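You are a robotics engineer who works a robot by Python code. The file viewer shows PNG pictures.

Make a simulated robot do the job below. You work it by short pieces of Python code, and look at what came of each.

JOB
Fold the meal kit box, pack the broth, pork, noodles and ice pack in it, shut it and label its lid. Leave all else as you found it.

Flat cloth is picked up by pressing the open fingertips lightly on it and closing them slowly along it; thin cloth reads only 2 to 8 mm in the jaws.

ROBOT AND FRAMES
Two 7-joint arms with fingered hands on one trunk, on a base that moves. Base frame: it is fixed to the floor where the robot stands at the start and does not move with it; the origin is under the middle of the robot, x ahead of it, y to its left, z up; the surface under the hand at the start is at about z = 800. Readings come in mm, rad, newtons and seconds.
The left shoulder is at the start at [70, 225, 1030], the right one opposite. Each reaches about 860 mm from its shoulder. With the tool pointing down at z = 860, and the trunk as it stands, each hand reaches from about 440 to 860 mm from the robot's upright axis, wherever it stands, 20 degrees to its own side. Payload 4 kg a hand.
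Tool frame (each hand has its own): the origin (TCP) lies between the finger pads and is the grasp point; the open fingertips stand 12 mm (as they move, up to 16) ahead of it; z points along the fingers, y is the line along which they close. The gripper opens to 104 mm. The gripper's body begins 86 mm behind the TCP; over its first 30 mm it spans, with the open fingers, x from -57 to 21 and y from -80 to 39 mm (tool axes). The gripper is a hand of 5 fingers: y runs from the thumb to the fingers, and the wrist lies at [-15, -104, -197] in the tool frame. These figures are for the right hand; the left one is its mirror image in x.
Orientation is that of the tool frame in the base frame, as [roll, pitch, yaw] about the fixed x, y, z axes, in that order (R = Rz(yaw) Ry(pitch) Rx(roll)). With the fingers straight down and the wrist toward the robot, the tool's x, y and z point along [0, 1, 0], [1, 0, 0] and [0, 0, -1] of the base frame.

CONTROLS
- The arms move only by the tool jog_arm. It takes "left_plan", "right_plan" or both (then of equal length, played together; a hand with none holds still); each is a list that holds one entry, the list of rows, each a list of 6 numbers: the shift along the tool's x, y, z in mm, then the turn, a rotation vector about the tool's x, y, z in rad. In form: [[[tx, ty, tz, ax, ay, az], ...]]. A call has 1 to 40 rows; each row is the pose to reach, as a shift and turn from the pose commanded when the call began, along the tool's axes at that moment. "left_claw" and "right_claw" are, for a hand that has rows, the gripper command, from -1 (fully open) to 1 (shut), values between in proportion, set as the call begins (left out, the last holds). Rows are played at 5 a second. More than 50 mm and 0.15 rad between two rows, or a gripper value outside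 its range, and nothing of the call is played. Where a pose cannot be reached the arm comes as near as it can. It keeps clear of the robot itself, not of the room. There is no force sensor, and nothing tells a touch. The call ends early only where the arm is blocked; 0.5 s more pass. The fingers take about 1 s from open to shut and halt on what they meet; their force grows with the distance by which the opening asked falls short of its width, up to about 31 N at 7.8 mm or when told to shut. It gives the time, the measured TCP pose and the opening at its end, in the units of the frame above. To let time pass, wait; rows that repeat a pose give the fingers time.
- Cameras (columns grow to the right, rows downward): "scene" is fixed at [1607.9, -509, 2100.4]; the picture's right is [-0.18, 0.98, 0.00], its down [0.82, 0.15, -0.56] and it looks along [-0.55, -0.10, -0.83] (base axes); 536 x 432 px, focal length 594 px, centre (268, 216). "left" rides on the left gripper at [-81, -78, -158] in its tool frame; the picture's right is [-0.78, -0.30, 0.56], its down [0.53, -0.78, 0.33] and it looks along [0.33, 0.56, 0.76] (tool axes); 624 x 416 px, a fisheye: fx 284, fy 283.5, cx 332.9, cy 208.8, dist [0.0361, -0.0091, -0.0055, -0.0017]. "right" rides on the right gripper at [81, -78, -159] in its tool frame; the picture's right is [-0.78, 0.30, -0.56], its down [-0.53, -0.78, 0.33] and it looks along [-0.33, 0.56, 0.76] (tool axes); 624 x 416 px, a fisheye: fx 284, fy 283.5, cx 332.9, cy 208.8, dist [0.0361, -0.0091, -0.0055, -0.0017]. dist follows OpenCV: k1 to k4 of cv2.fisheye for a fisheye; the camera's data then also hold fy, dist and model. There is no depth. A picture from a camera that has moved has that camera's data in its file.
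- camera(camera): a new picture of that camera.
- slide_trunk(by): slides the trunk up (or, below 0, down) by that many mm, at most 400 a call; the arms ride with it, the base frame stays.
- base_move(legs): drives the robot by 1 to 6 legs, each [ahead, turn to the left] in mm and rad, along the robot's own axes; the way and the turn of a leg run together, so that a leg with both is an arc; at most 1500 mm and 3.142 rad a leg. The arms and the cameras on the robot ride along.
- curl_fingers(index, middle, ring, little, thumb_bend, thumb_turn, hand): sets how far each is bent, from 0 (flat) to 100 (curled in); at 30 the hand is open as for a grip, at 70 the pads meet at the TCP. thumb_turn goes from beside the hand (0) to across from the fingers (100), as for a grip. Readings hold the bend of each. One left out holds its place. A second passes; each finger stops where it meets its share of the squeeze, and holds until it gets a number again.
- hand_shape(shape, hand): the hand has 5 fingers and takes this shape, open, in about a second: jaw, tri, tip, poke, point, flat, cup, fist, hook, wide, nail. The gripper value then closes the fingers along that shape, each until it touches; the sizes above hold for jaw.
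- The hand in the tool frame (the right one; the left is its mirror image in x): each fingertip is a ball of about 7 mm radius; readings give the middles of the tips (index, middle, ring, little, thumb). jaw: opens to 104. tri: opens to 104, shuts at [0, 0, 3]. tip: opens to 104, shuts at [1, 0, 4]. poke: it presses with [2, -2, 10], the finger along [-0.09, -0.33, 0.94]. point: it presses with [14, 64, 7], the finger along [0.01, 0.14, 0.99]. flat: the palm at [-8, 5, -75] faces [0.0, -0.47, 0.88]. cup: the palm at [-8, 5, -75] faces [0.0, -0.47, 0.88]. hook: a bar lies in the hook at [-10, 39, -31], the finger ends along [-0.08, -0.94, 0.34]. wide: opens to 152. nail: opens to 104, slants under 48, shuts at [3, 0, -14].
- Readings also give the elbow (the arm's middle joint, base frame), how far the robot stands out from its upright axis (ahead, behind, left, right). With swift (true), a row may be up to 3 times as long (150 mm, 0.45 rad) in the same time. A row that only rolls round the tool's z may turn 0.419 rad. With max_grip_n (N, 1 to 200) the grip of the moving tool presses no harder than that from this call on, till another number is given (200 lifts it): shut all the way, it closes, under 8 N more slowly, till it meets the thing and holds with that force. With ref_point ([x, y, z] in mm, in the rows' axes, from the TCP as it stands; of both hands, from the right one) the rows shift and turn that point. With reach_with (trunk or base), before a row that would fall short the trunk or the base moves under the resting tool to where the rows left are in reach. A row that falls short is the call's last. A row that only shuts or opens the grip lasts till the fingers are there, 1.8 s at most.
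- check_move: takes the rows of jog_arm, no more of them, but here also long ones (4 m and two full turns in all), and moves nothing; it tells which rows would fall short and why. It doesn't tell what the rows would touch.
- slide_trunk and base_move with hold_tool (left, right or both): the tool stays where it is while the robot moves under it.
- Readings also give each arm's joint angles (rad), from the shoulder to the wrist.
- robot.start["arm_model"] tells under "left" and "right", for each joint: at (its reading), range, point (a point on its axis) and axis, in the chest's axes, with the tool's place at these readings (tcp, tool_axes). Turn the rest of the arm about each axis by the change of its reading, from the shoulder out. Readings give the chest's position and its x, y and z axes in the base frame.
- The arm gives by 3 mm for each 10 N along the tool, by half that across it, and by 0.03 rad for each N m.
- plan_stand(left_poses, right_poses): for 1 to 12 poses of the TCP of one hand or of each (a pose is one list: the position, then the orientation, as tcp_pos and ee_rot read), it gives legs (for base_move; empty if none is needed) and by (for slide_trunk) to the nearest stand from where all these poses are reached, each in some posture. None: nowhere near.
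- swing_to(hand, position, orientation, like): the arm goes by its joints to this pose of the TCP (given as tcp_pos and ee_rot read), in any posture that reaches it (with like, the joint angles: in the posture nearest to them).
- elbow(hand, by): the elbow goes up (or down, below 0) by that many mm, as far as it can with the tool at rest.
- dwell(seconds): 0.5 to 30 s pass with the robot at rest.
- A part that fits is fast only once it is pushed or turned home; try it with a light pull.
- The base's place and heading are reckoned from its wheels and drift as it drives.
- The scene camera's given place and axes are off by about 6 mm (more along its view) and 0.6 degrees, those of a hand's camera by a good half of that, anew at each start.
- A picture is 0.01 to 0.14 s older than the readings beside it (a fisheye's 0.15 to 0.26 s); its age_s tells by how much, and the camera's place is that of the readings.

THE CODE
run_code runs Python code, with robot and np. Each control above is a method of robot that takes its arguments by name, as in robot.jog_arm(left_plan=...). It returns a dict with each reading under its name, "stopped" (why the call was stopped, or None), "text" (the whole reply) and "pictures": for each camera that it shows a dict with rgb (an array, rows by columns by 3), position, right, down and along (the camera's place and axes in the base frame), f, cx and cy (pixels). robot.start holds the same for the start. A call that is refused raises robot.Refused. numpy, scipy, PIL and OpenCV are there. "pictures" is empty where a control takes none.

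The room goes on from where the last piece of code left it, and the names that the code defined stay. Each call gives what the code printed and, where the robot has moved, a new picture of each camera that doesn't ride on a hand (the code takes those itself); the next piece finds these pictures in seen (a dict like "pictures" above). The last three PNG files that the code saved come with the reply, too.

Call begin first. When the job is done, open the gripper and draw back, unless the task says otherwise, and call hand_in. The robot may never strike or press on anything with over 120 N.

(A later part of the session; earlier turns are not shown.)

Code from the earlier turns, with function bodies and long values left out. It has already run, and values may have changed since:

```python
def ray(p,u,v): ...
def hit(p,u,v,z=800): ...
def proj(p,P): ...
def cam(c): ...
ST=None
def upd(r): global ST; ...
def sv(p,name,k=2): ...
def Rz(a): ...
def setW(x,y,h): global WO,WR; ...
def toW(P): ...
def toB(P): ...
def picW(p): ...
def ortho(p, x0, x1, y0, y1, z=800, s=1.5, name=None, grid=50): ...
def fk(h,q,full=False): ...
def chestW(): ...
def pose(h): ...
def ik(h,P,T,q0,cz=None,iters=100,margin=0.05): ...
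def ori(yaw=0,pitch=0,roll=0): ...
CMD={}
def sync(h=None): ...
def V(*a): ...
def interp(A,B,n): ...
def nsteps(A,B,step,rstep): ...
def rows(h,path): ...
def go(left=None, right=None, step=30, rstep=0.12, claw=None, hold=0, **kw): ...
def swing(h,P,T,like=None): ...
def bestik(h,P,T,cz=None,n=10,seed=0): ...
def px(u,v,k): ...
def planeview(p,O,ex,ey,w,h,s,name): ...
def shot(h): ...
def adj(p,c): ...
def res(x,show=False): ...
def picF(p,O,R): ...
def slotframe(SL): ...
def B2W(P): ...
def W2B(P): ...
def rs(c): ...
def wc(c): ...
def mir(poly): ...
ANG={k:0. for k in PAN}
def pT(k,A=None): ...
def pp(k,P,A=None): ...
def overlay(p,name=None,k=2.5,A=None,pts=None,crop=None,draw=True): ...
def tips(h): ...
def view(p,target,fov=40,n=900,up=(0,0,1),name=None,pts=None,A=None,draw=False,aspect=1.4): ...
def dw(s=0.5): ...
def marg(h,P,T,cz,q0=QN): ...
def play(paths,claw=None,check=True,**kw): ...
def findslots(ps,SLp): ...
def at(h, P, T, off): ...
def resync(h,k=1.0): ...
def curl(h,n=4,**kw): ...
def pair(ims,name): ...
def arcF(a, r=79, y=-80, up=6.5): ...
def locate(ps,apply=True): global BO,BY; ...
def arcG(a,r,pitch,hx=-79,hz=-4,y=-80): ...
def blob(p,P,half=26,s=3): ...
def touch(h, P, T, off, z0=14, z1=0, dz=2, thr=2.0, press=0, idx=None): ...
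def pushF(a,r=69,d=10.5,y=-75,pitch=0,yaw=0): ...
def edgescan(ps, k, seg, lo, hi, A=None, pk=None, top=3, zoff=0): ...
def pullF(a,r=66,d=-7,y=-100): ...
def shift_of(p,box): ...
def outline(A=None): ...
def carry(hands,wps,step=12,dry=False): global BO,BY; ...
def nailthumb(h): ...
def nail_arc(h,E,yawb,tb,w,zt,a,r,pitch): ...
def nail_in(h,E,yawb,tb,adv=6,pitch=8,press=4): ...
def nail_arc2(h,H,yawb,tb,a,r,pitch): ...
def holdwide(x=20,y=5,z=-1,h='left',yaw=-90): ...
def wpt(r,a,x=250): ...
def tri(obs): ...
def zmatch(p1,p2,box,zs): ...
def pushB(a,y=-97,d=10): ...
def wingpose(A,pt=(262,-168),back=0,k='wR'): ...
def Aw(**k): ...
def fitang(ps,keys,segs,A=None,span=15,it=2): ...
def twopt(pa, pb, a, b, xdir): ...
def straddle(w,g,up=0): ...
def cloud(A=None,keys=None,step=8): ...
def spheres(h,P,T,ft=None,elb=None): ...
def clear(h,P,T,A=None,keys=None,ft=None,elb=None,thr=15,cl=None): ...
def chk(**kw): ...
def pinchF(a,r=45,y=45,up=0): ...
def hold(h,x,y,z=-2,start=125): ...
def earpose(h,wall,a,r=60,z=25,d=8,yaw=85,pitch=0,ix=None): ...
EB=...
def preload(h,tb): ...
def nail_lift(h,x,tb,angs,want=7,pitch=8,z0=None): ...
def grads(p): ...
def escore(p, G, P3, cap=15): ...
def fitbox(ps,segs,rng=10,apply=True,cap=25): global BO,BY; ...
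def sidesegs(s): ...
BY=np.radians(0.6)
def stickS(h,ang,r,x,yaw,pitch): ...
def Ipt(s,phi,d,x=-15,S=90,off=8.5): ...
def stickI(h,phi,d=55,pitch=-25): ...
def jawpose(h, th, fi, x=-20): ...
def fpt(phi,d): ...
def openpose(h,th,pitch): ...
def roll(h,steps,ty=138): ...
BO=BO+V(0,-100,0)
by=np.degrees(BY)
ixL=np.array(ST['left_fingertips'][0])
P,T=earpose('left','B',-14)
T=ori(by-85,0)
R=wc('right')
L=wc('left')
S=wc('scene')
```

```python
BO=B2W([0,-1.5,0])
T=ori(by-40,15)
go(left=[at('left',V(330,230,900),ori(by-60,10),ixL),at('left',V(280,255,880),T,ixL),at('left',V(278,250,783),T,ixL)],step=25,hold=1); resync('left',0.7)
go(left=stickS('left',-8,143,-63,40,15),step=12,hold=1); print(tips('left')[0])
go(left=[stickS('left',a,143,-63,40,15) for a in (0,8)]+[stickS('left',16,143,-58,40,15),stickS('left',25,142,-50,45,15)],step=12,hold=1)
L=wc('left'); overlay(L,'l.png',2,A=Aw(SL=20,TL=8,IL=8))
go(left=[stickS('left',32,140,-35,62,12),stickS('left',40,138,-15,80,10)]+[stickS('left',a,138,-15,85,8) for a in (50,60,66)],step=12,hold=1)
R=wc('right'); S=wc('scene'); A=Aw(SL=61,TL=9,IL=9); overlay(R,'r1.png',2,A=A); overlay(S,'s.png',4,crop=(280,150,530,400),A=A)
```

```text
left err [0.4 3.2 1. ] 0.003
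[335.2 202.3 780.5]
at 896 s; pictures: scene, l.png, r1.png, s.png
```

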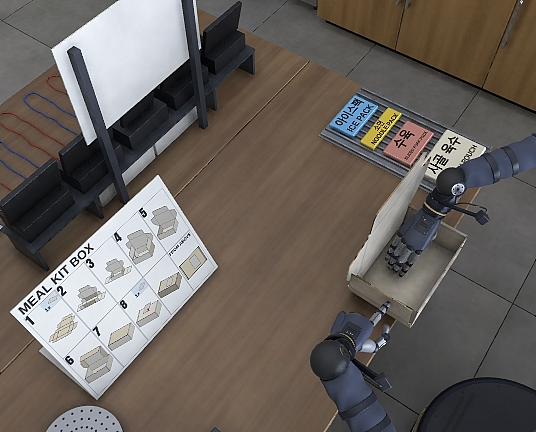

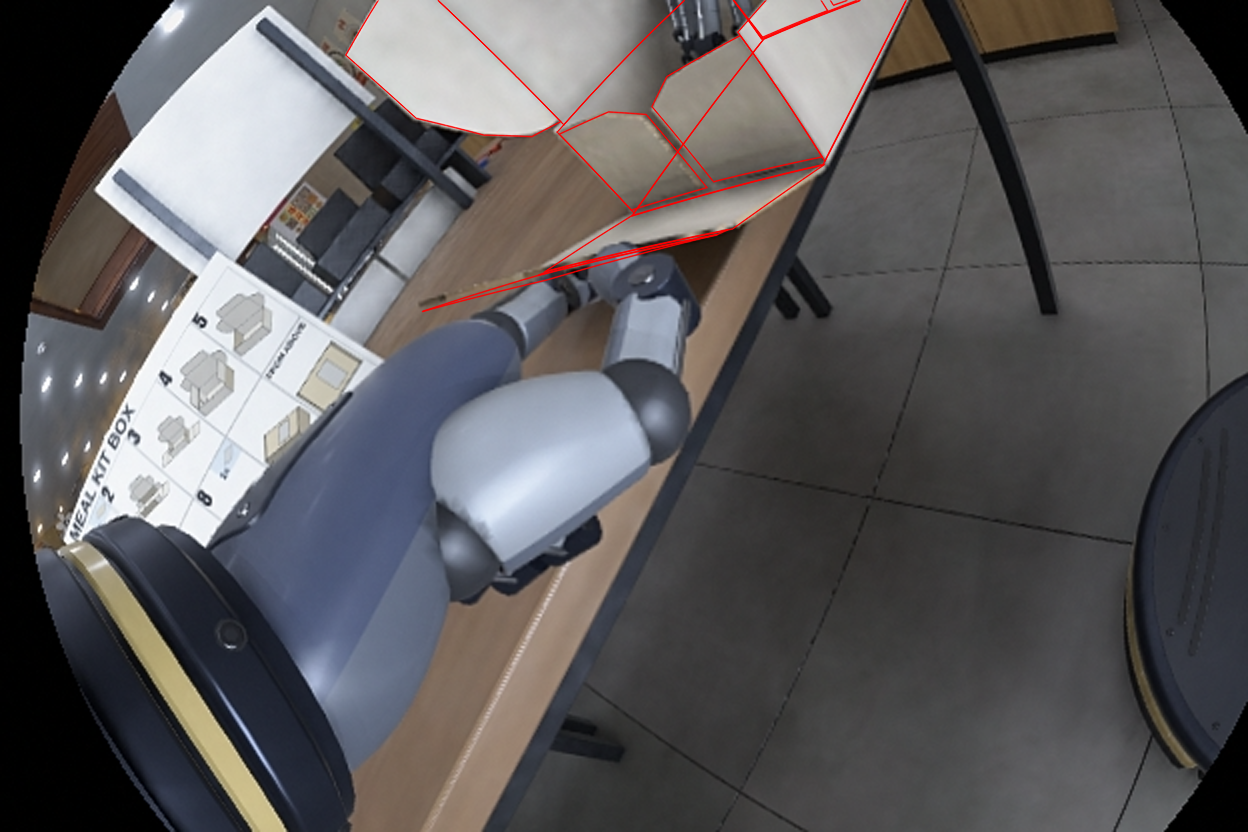

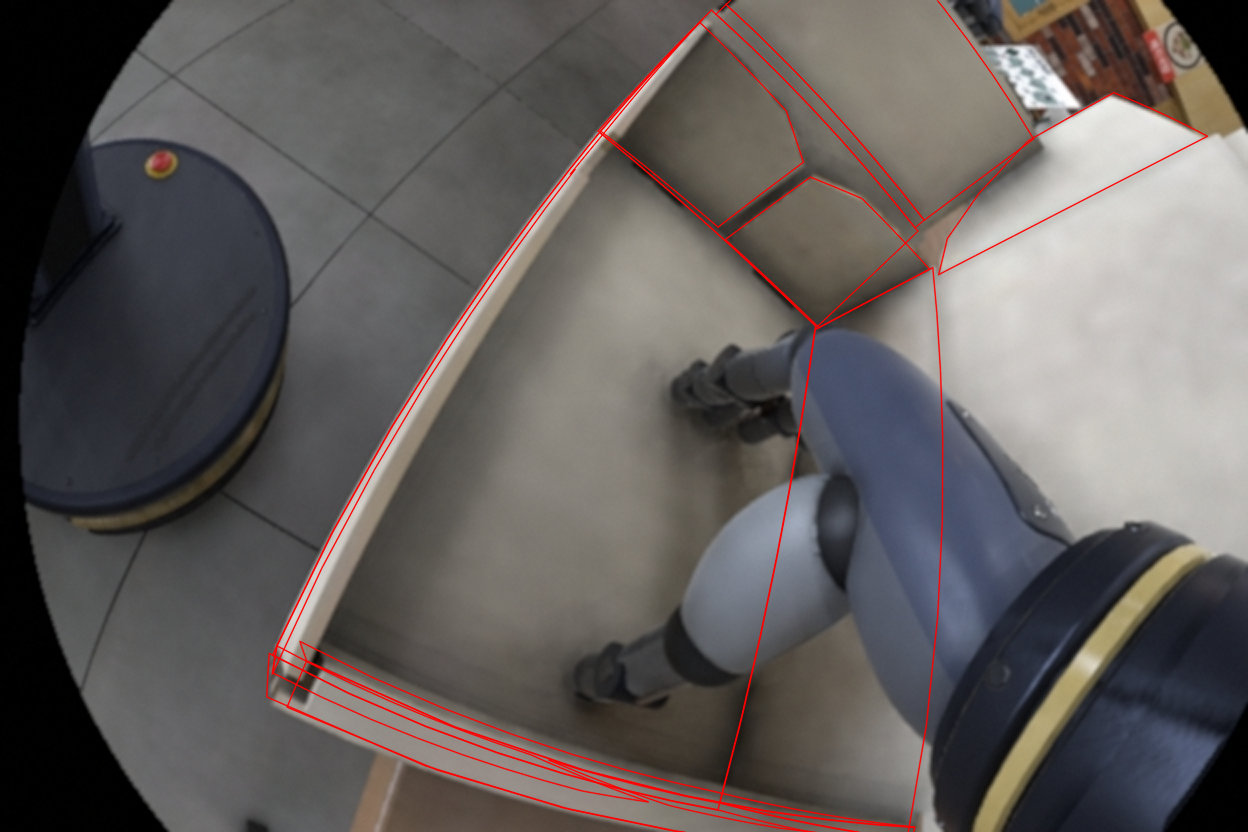

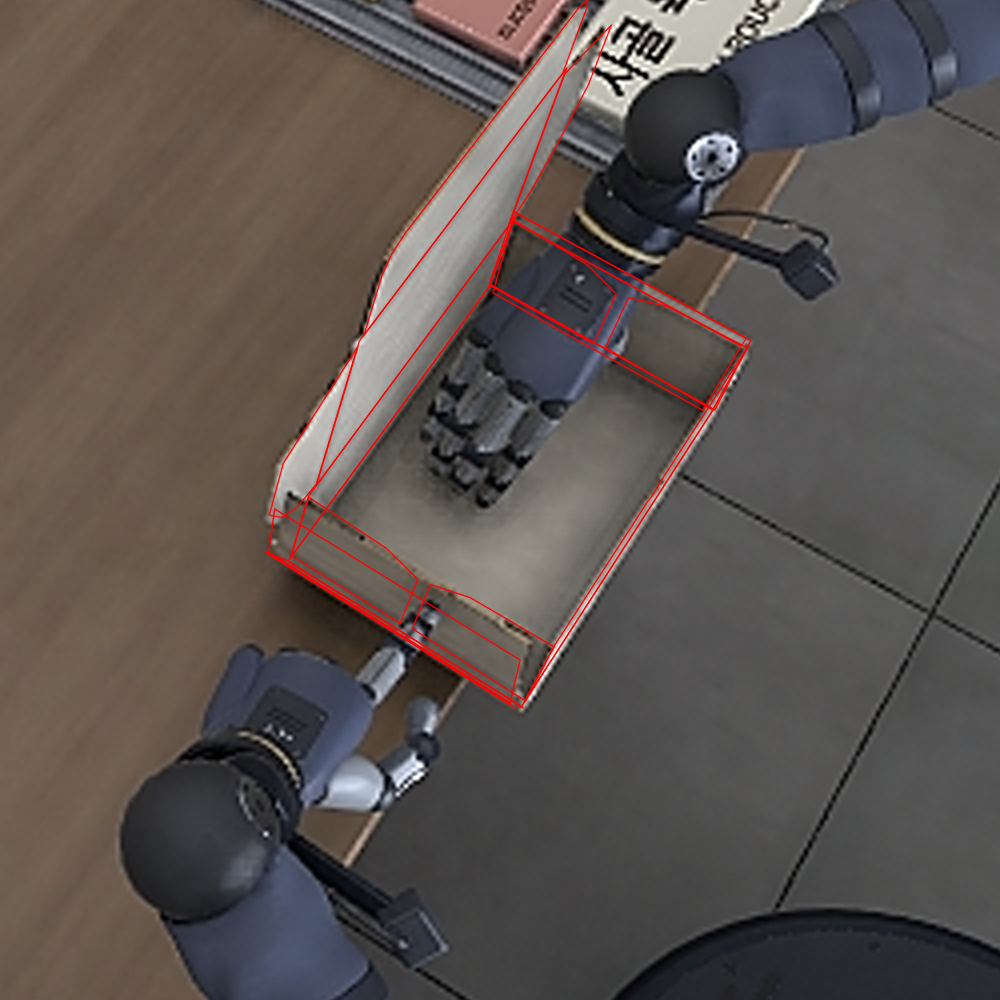

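```python
go(left=[stickS('left',a,137,-15,88,5) for a in (76,84)],step=10,hold=1)
R=wc('right'); overlay(R,'l0.png',2,A=Aw(SL=80,TL=10,IL=10))
go(left=[stickS('left',92,137,-15,88,0),stickS('left',100,135,-15,88,-5),stickS('left',106,133,-15,88,-10)],step=10,hold=1)
go(left=[stickI('left',phi,pitch=p) for phi,p in ((65,-18),(85,-25),(105,-32))],step=10,hold=1)
R=wc('right'); L=wc('left'); A=Aw(SL=90,TL=50,IL=50)
overlay(L,'l1.png',2,A=A); overlay(R,'r1.png',2,A=A)
```

```text
at 905 s; pictures: scene, l0.png, l1.png, r1.png
```

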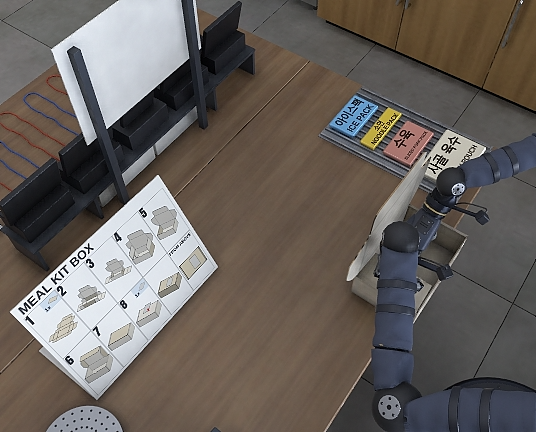

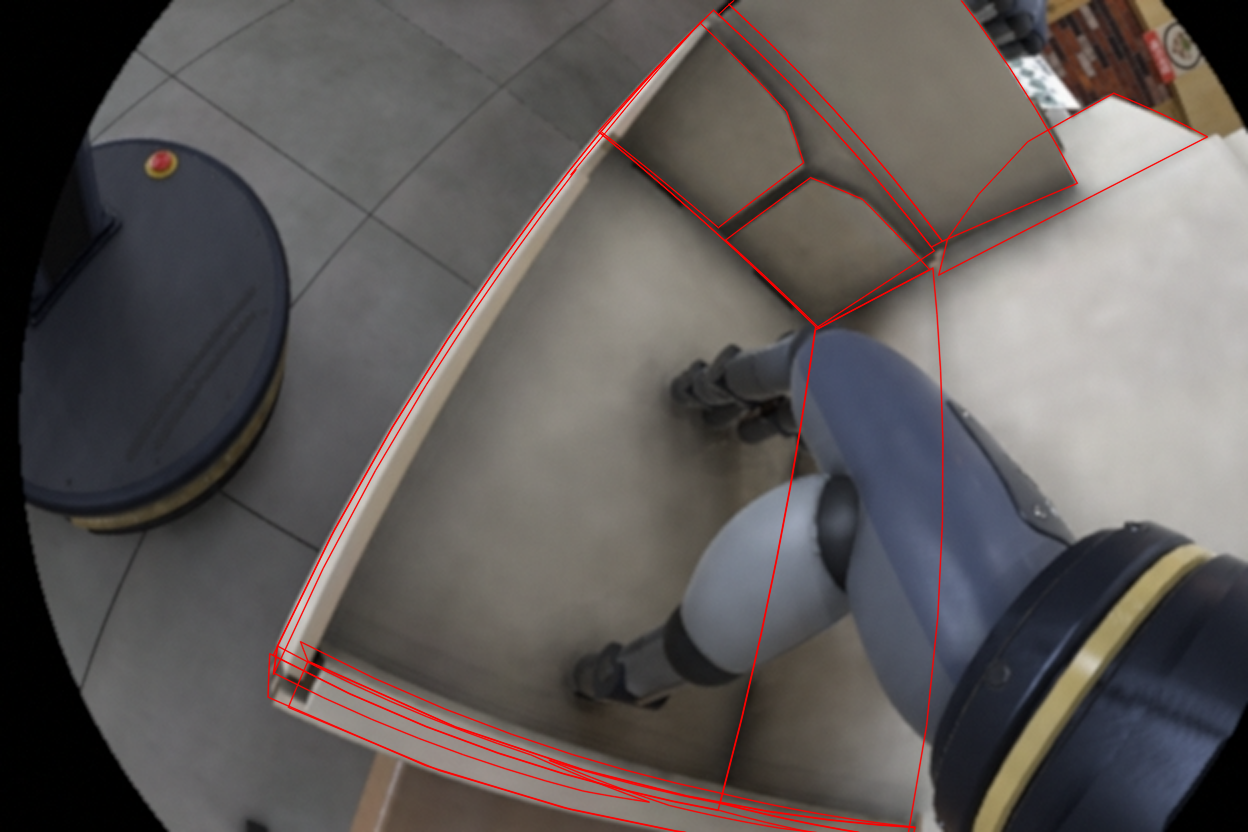

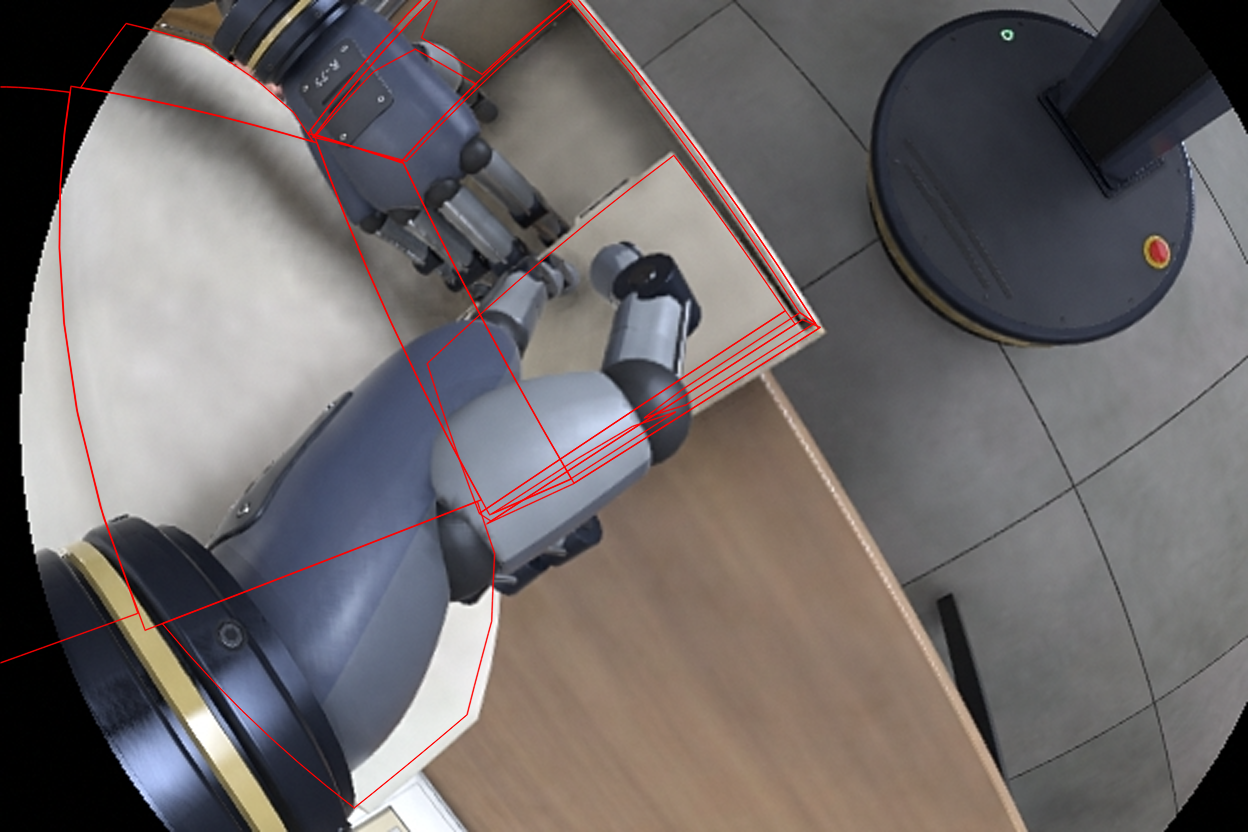

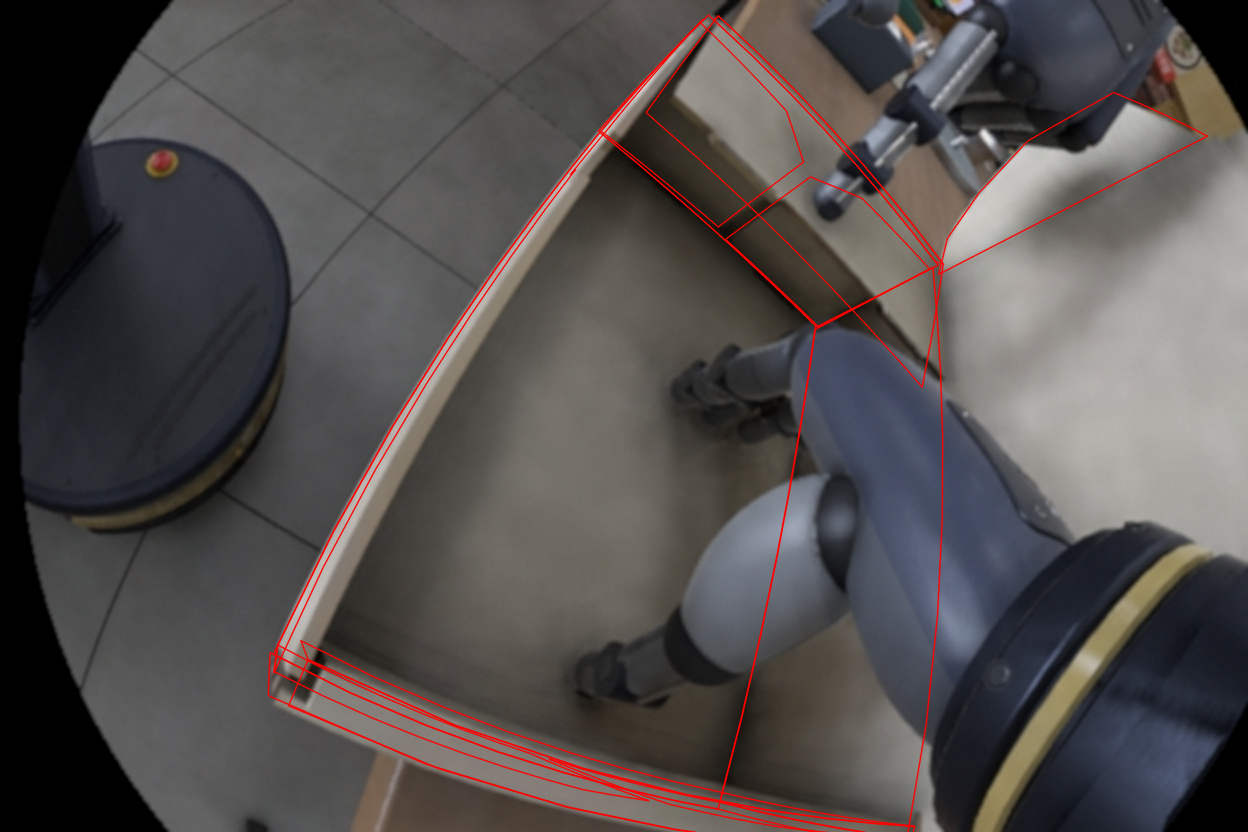

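```python
go(left=[stickI('left',phi,pitch=p) for phi,p in ((120,-37),(133,-40),(143,-42))],step=8,hold=1)
R=wc('right'); overlay(R,'r0.png',2,A=Aw(SL=90,TL=67,IL=67))
go(left=[stickI('left',phi,pitch=p) for phi,p in ((120,-37),(100,-30),(80,-22))]+[stickS('left',100,140,-20,88,-10),stickS('left',88,160,-20,88,-5),stickS('left',75,195,-20,88,0),stickS('left',62,230,-25,88,0)],step=12,hold=1)
upd(robot.hand_shape(shape='jaw',hand='left')); dw(1.2)
for th,p in (((215,100),45),((190,45),48)):
    P,T=openpose('left',th,p); m,q,pts=marg('left',P,T,1207); print(th,round(m,2),(P+T@V(15,-104,-197)).round(),(P+T@V(-81,-78,-159)).round(),pts[3].round())
go(left=[openpose('left',(215,100),45),openpose('left',(192,45),48)],claw={'left':-1},step=20,hold=1); resync('left',0.7)
R=wc('right'); L=wc('left'); A=Aw(SL=63,TL=43,IL=43)
overlay(L,'l1.png',2,A=A); overlay(R,'r1.png',2,A=A)
```

```text
(215, 100) 0.69 [ 394.  319. 1013.] [ 298.  273. 1005.] [105. 431. 981.]
(190, 45) 0.74 [394. 300. 949.] [298. 254. 943.] [ 98. 394. 949.]
left err [-1.5 -2.7 -0.6] 0.004
at 919 s; pictures: scene, r0.png, l1.png, r1.png
```

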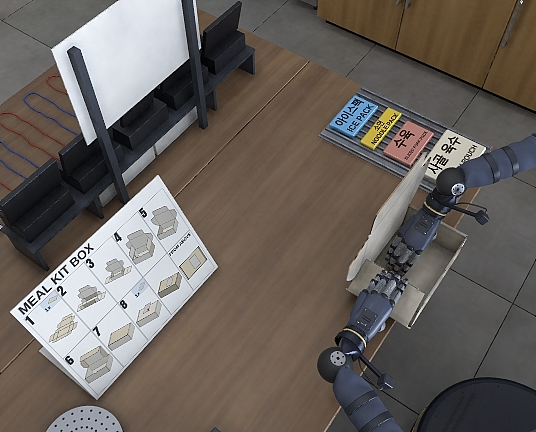

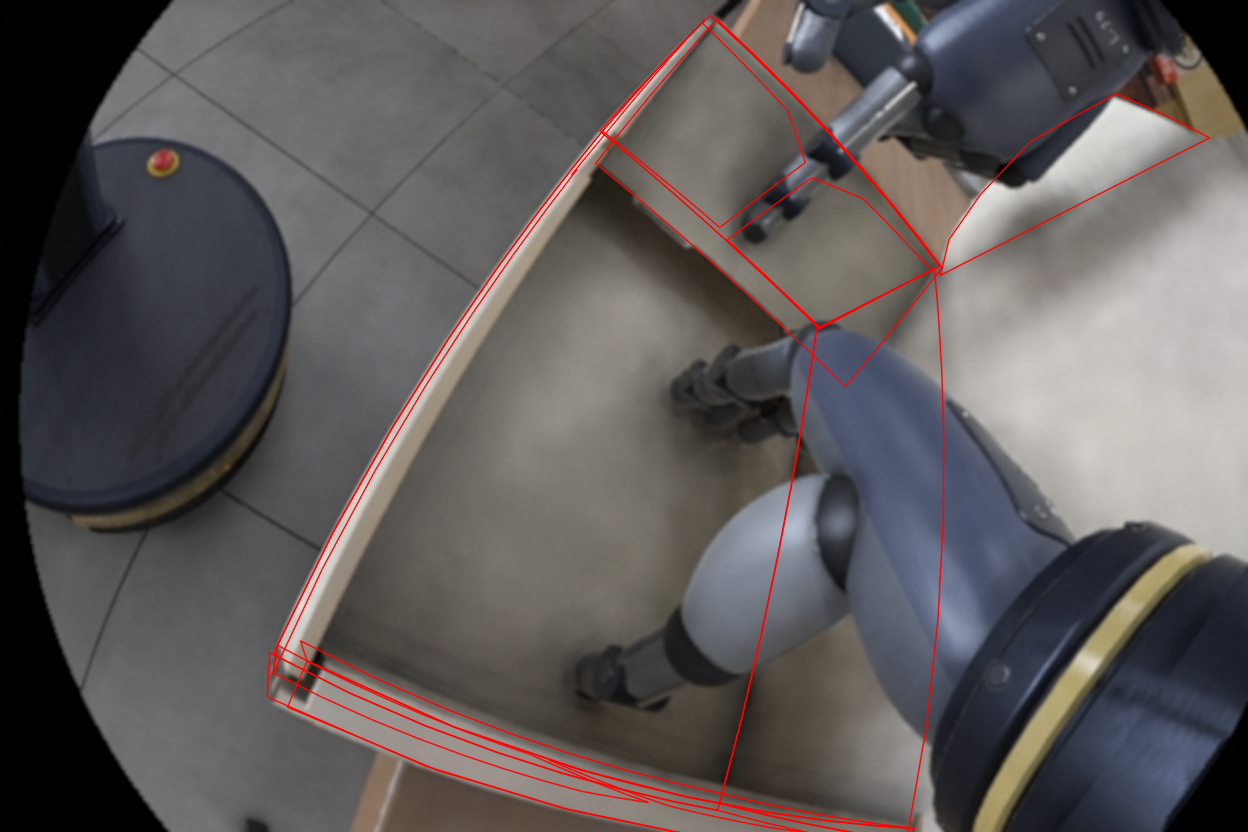

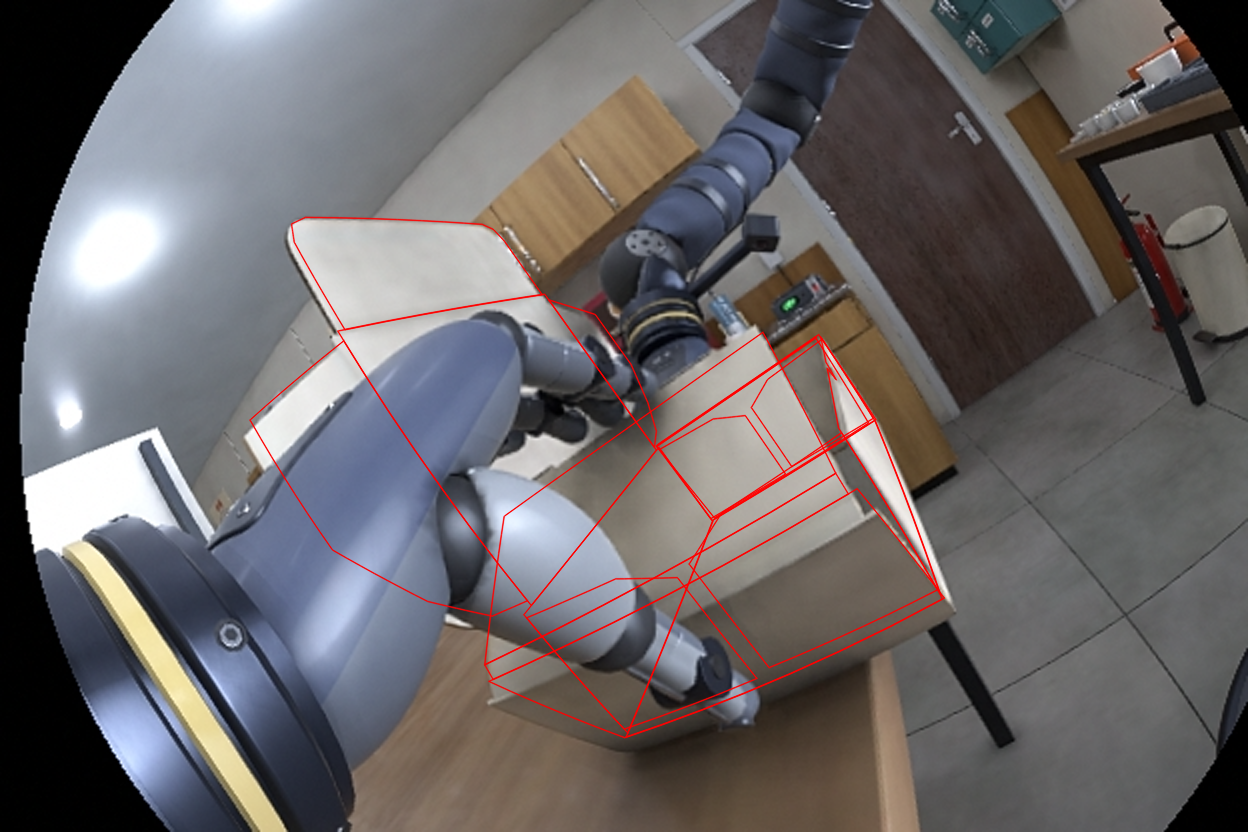

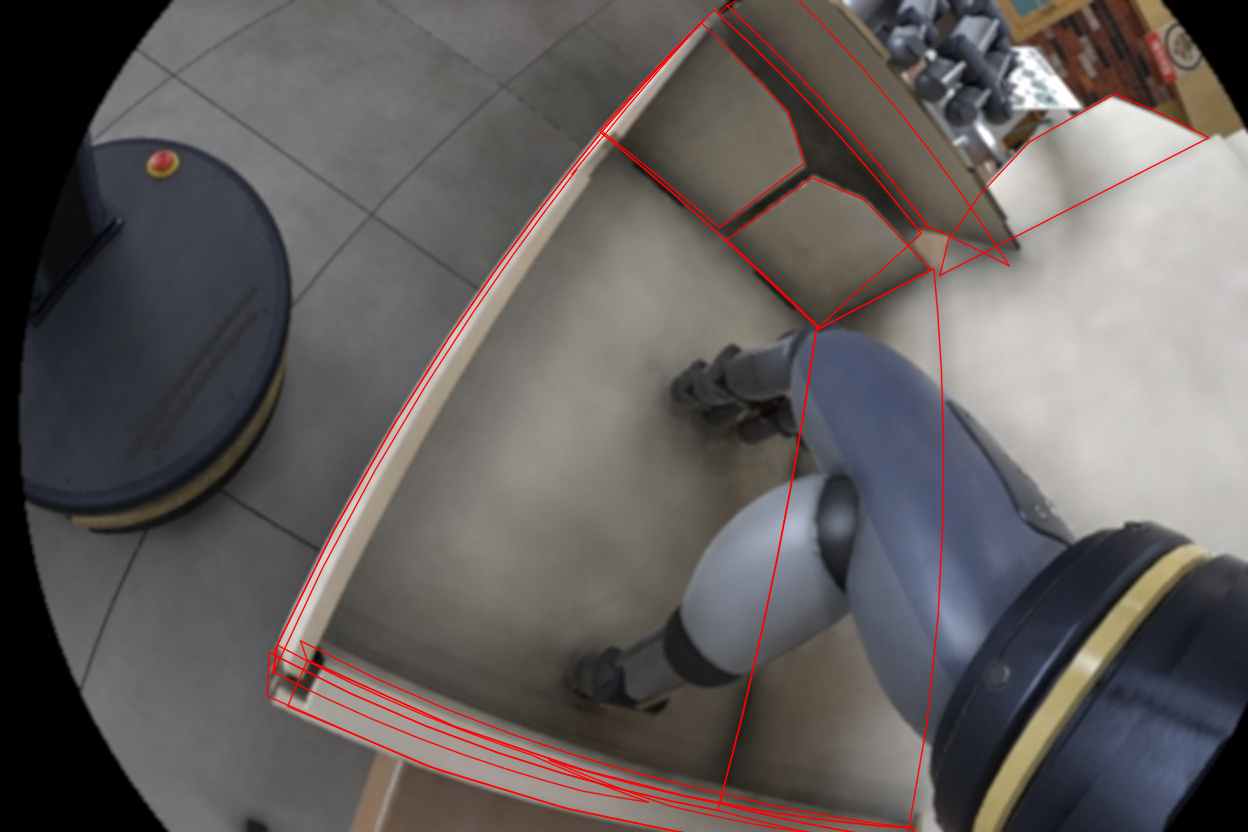

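```python
go(left=openpose('left',(138,42),45),step=8,hold=1); print(W2B(tips('left'))[[0,4]])
roll('left',[(70,58,42),(90,55,42),(105,53,41),(120,52,40),(135,52,39),(150,52,38),(162,51,37)])
R=wc('right'); q=view(R,B2W([0,115,10]),fov=35,name='v0.png')
w,c=jawpose('left',(138,36),(107,36)); go(left=w,claw={'left':c},hold=2); print(W2B(tips('left'))[[0,1,4]])
w,c=jawpose('left',(139,36),(114,36)); go(left=w,claw={'left':c},hold=2); print(W2B(tips('left'))[[0,1,4]])
go(left=(None,None),claw={'left':1},hold=5); print(W2B(tips('left'))[[0,1,4]],ST['left_grip_width'])
R=wc('right'); L=wc('left'); A=Aw(SL=90,TL=90,IL=90)
overlay(L,'l1.png',2,A=A); q=view(R,B2W([0,115,10]),fov=35,name='v.png')
```

```text
[[-24.3  53.1 125.8]
 [-18.4 140.7  41.5]]
70 -0.61 idx [-27.  76. 114.] thumb [-21. 140.  40.] want [ 73. 117.]
90 -0.4 idx [-25.  68.  97.] thumb [-18. 140.  39.] want [69. 96.]
105 -0.24 idx [-26.  67.  82.] thumb [-20. 139.  38.] want [70. 82.]
120 -0.06 idx [-24.  71.  67.] thumb [-18. 140.  36.] want [74. 68.]
135 0.13 idx [-26.  81.  54.] thumb [-19. 141.  38.] want [80. 55.]
150 0.34 idx [-25.  91.  45.] thumb [-19. 140.  38.] want [89. 44.]
left err [1.8 3.4 0.1] 0.003
162 0.52 idx [-23. 107.  38.] thumb [-19. 138.  37.] want [98. 38.]
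[[-24.7 107.   37. ]
 [ -8.1 106.9  39.1]
 [-19.6 137.8  38.2]]
[[-25.1 110.1  35.3]
 [ -8.7 108.1  35.7]
 [-18.9 139.4  37.2]]
[[-21.3 111.3  38.9]
 [-10.1 109.6  39.4]
 [-19.8 138.9  37.6]] 14.8
at 936 s; pictures: scene, v0.png, l1.png, v.png
```

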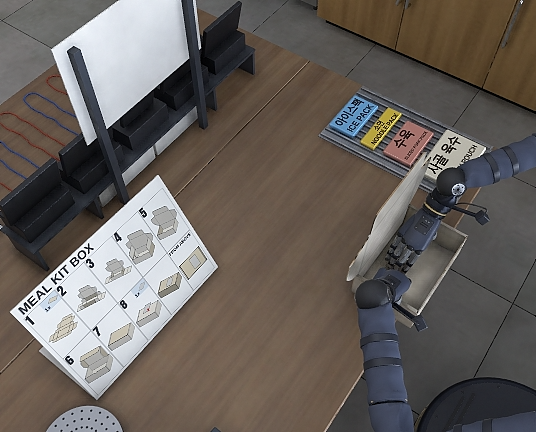

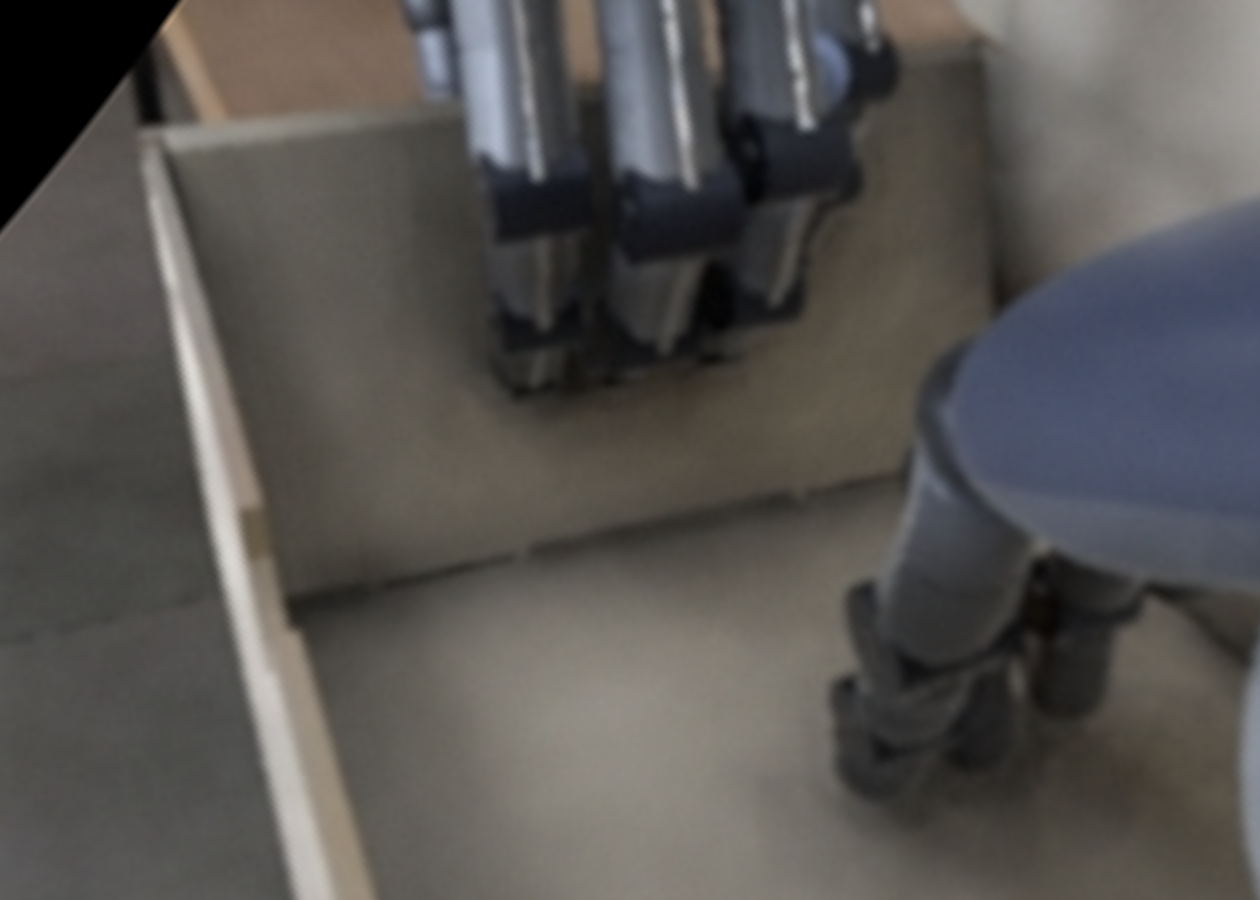

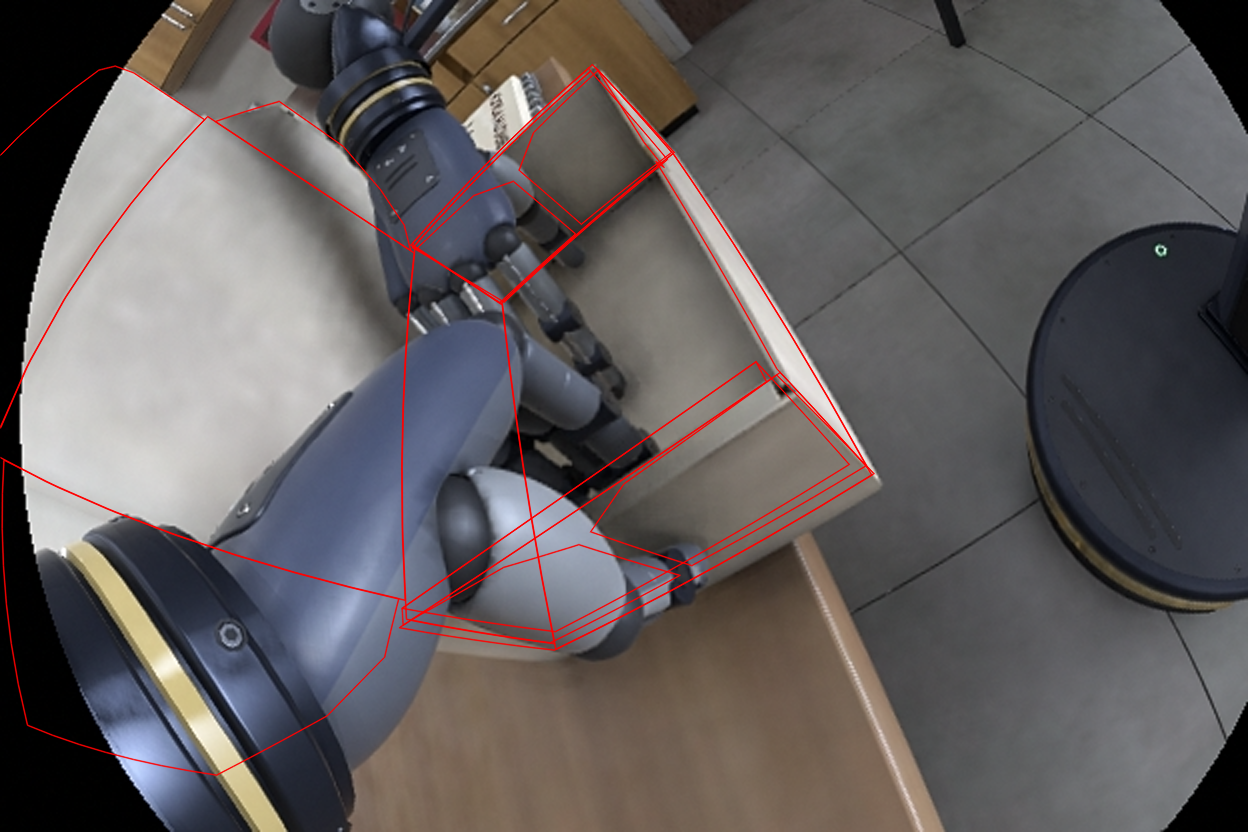

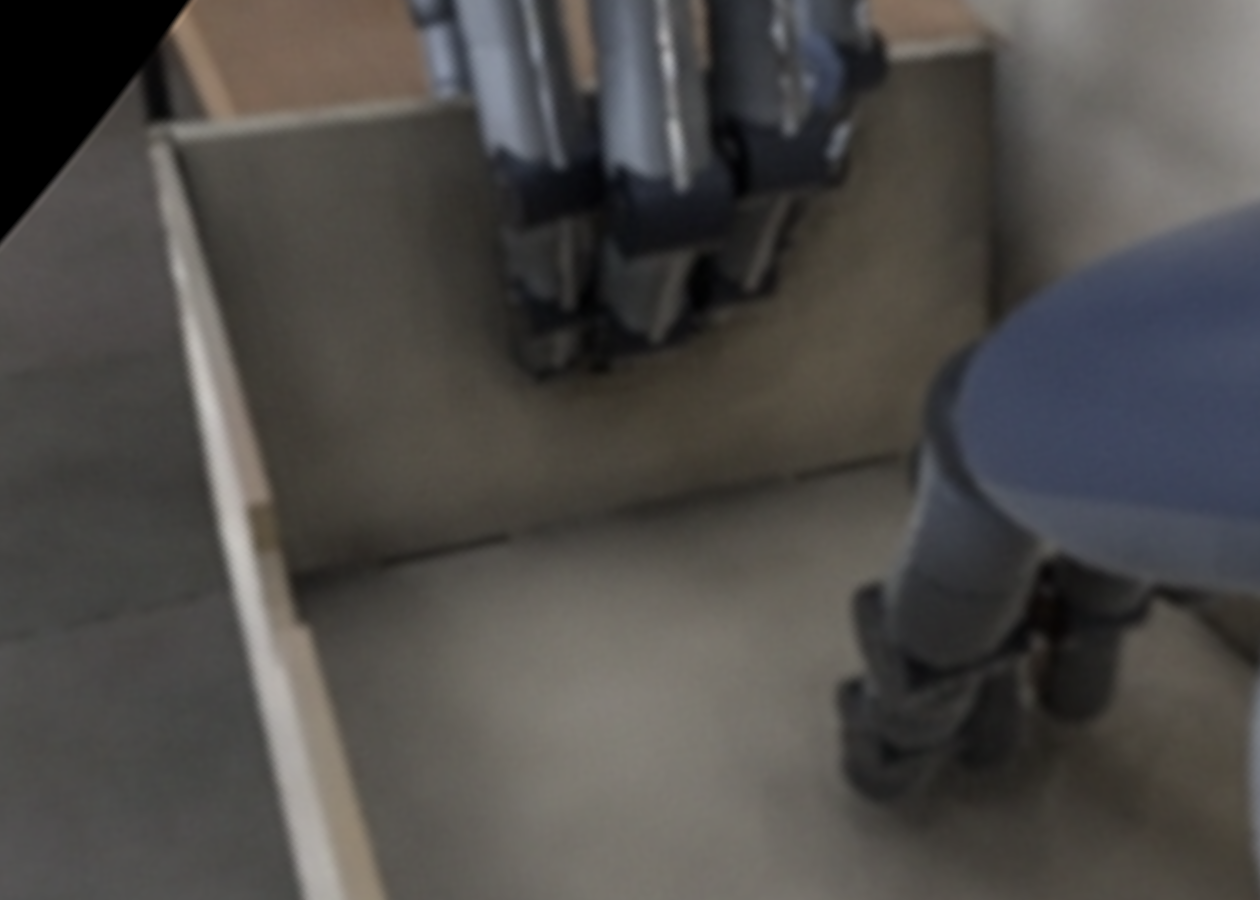

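```python
w,c=jawpose('left',(139,36),(104,36)); go(left=w,claw={'left':c},hold=3)
w,c=jawpose('left',(139,25),(104,23)); go(left=w,claw={'left':c},hold=1,step=8); print(W2B(tips('left'))[[0,1,4]])
w,c=jawpose('left',(139,24),(116,26)); go(left=w,claw={'left':1},hold=7); print(W2B(tips('left'))[[0,1,4]],ST['left_grip_width'])
R=wc('right'); q=view(R,B2W([0,115,10]),fov=35,name='v.png')
```

```text
[[-22.7 108.3  24.7]
 [ -7.6 106.7  23.9]
 [-17.8 138.9  26.2]]
[[-24.8 117.4  25.6]
 [ -7.  117.9  26.2]
 [-19.5 136.   26. ]] 10.1
at 942 s; pictures: scene, v.png
```

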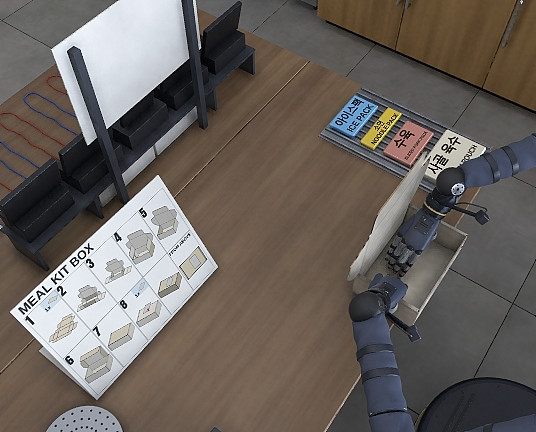

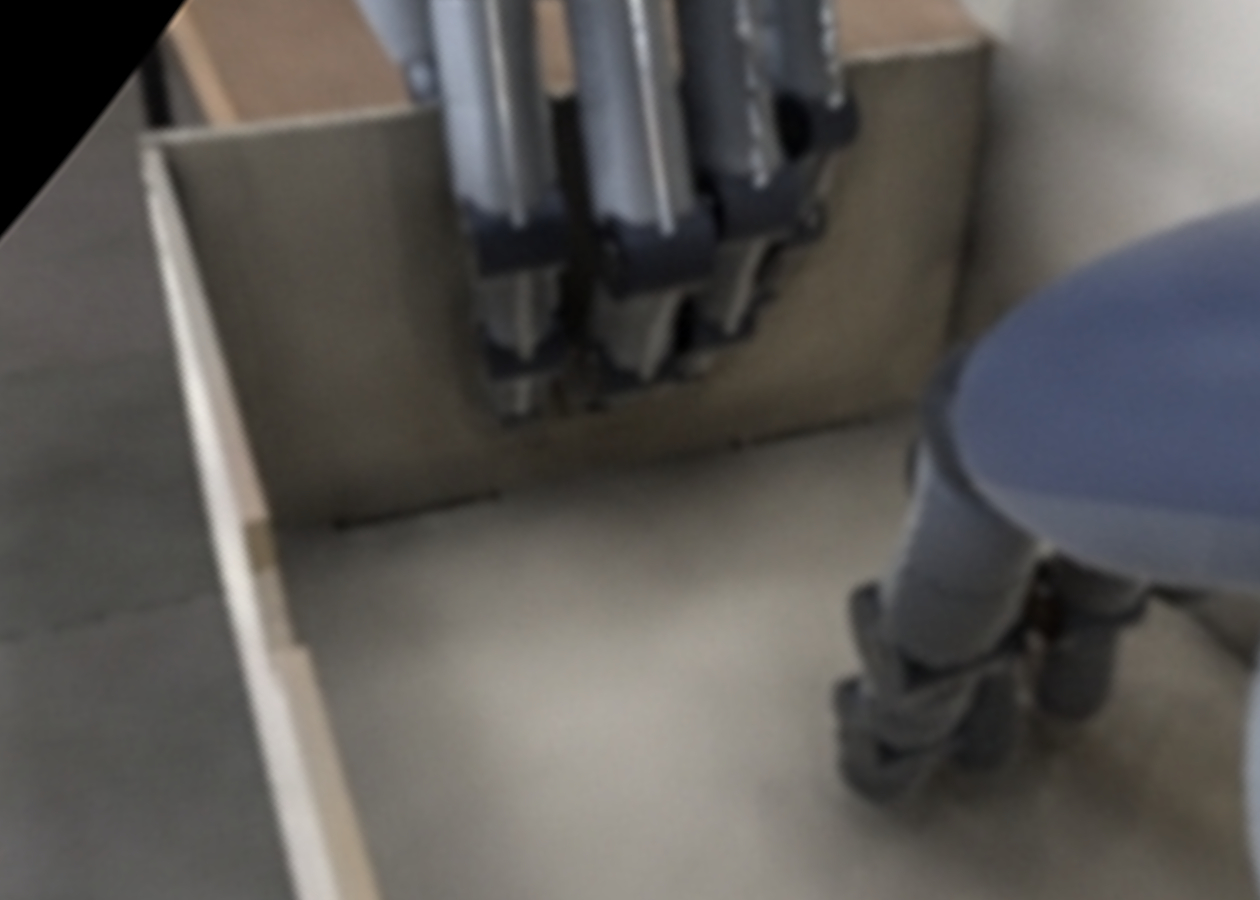

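```python
w,c=jawpose('left',(139,25),(116,23.5)); go(left=w,hold=2); print(W2B(tips('left'))[[0,1,4]],ST['left_grip_width'])
go(left=(None,None),claw={'left':0.6},hold=5)
go(left=(None,None),claw={'left':0.2},hold=4)
P,T=CMD['left']
go(left=[(P+V(0,0,85),None),(P+V(0,90,120),ori(by-85,10))],step=20,hold=1)
R=wc('right'); L=wc('left'); S=wc('scene'); ANG.update(SL=90,TL=90,IL=90,F=90,B=90)
overlay(L,'l1.png',2); q=view(R,B2W([0,115,10]),fov=35,name='v.png'); overlay(S,'s.png',4,crop=(280,130,530,380),draw=False)
edgescan([S,L],'F',[(-163,-15),(-163,-110)],70,110)
edgescan([S,L],'tuck',[(401,-95),(401,95)],75,100,pk='B')
```

```text
[[-23.3 119.   24.3]
 [ -6.9 118.6  24.4]
 [-18.8 136.8  25.9]] 6.9
F [(90.5, 14.9), (86.5, 14.6), (95.5, 1.6)]
F [(90.0, 15.0), (85.5, 13.9), (87.0, 11.5)]
tuck [(91.0, 15.0), (96.0, 8.4), (97.0, 8.2)]
tuck [(91.0, 15.0), (89.0, 14.8), (76.0, 3.9)]
at 952 s; pictures: scene, l1.png, v.png, s.png
```

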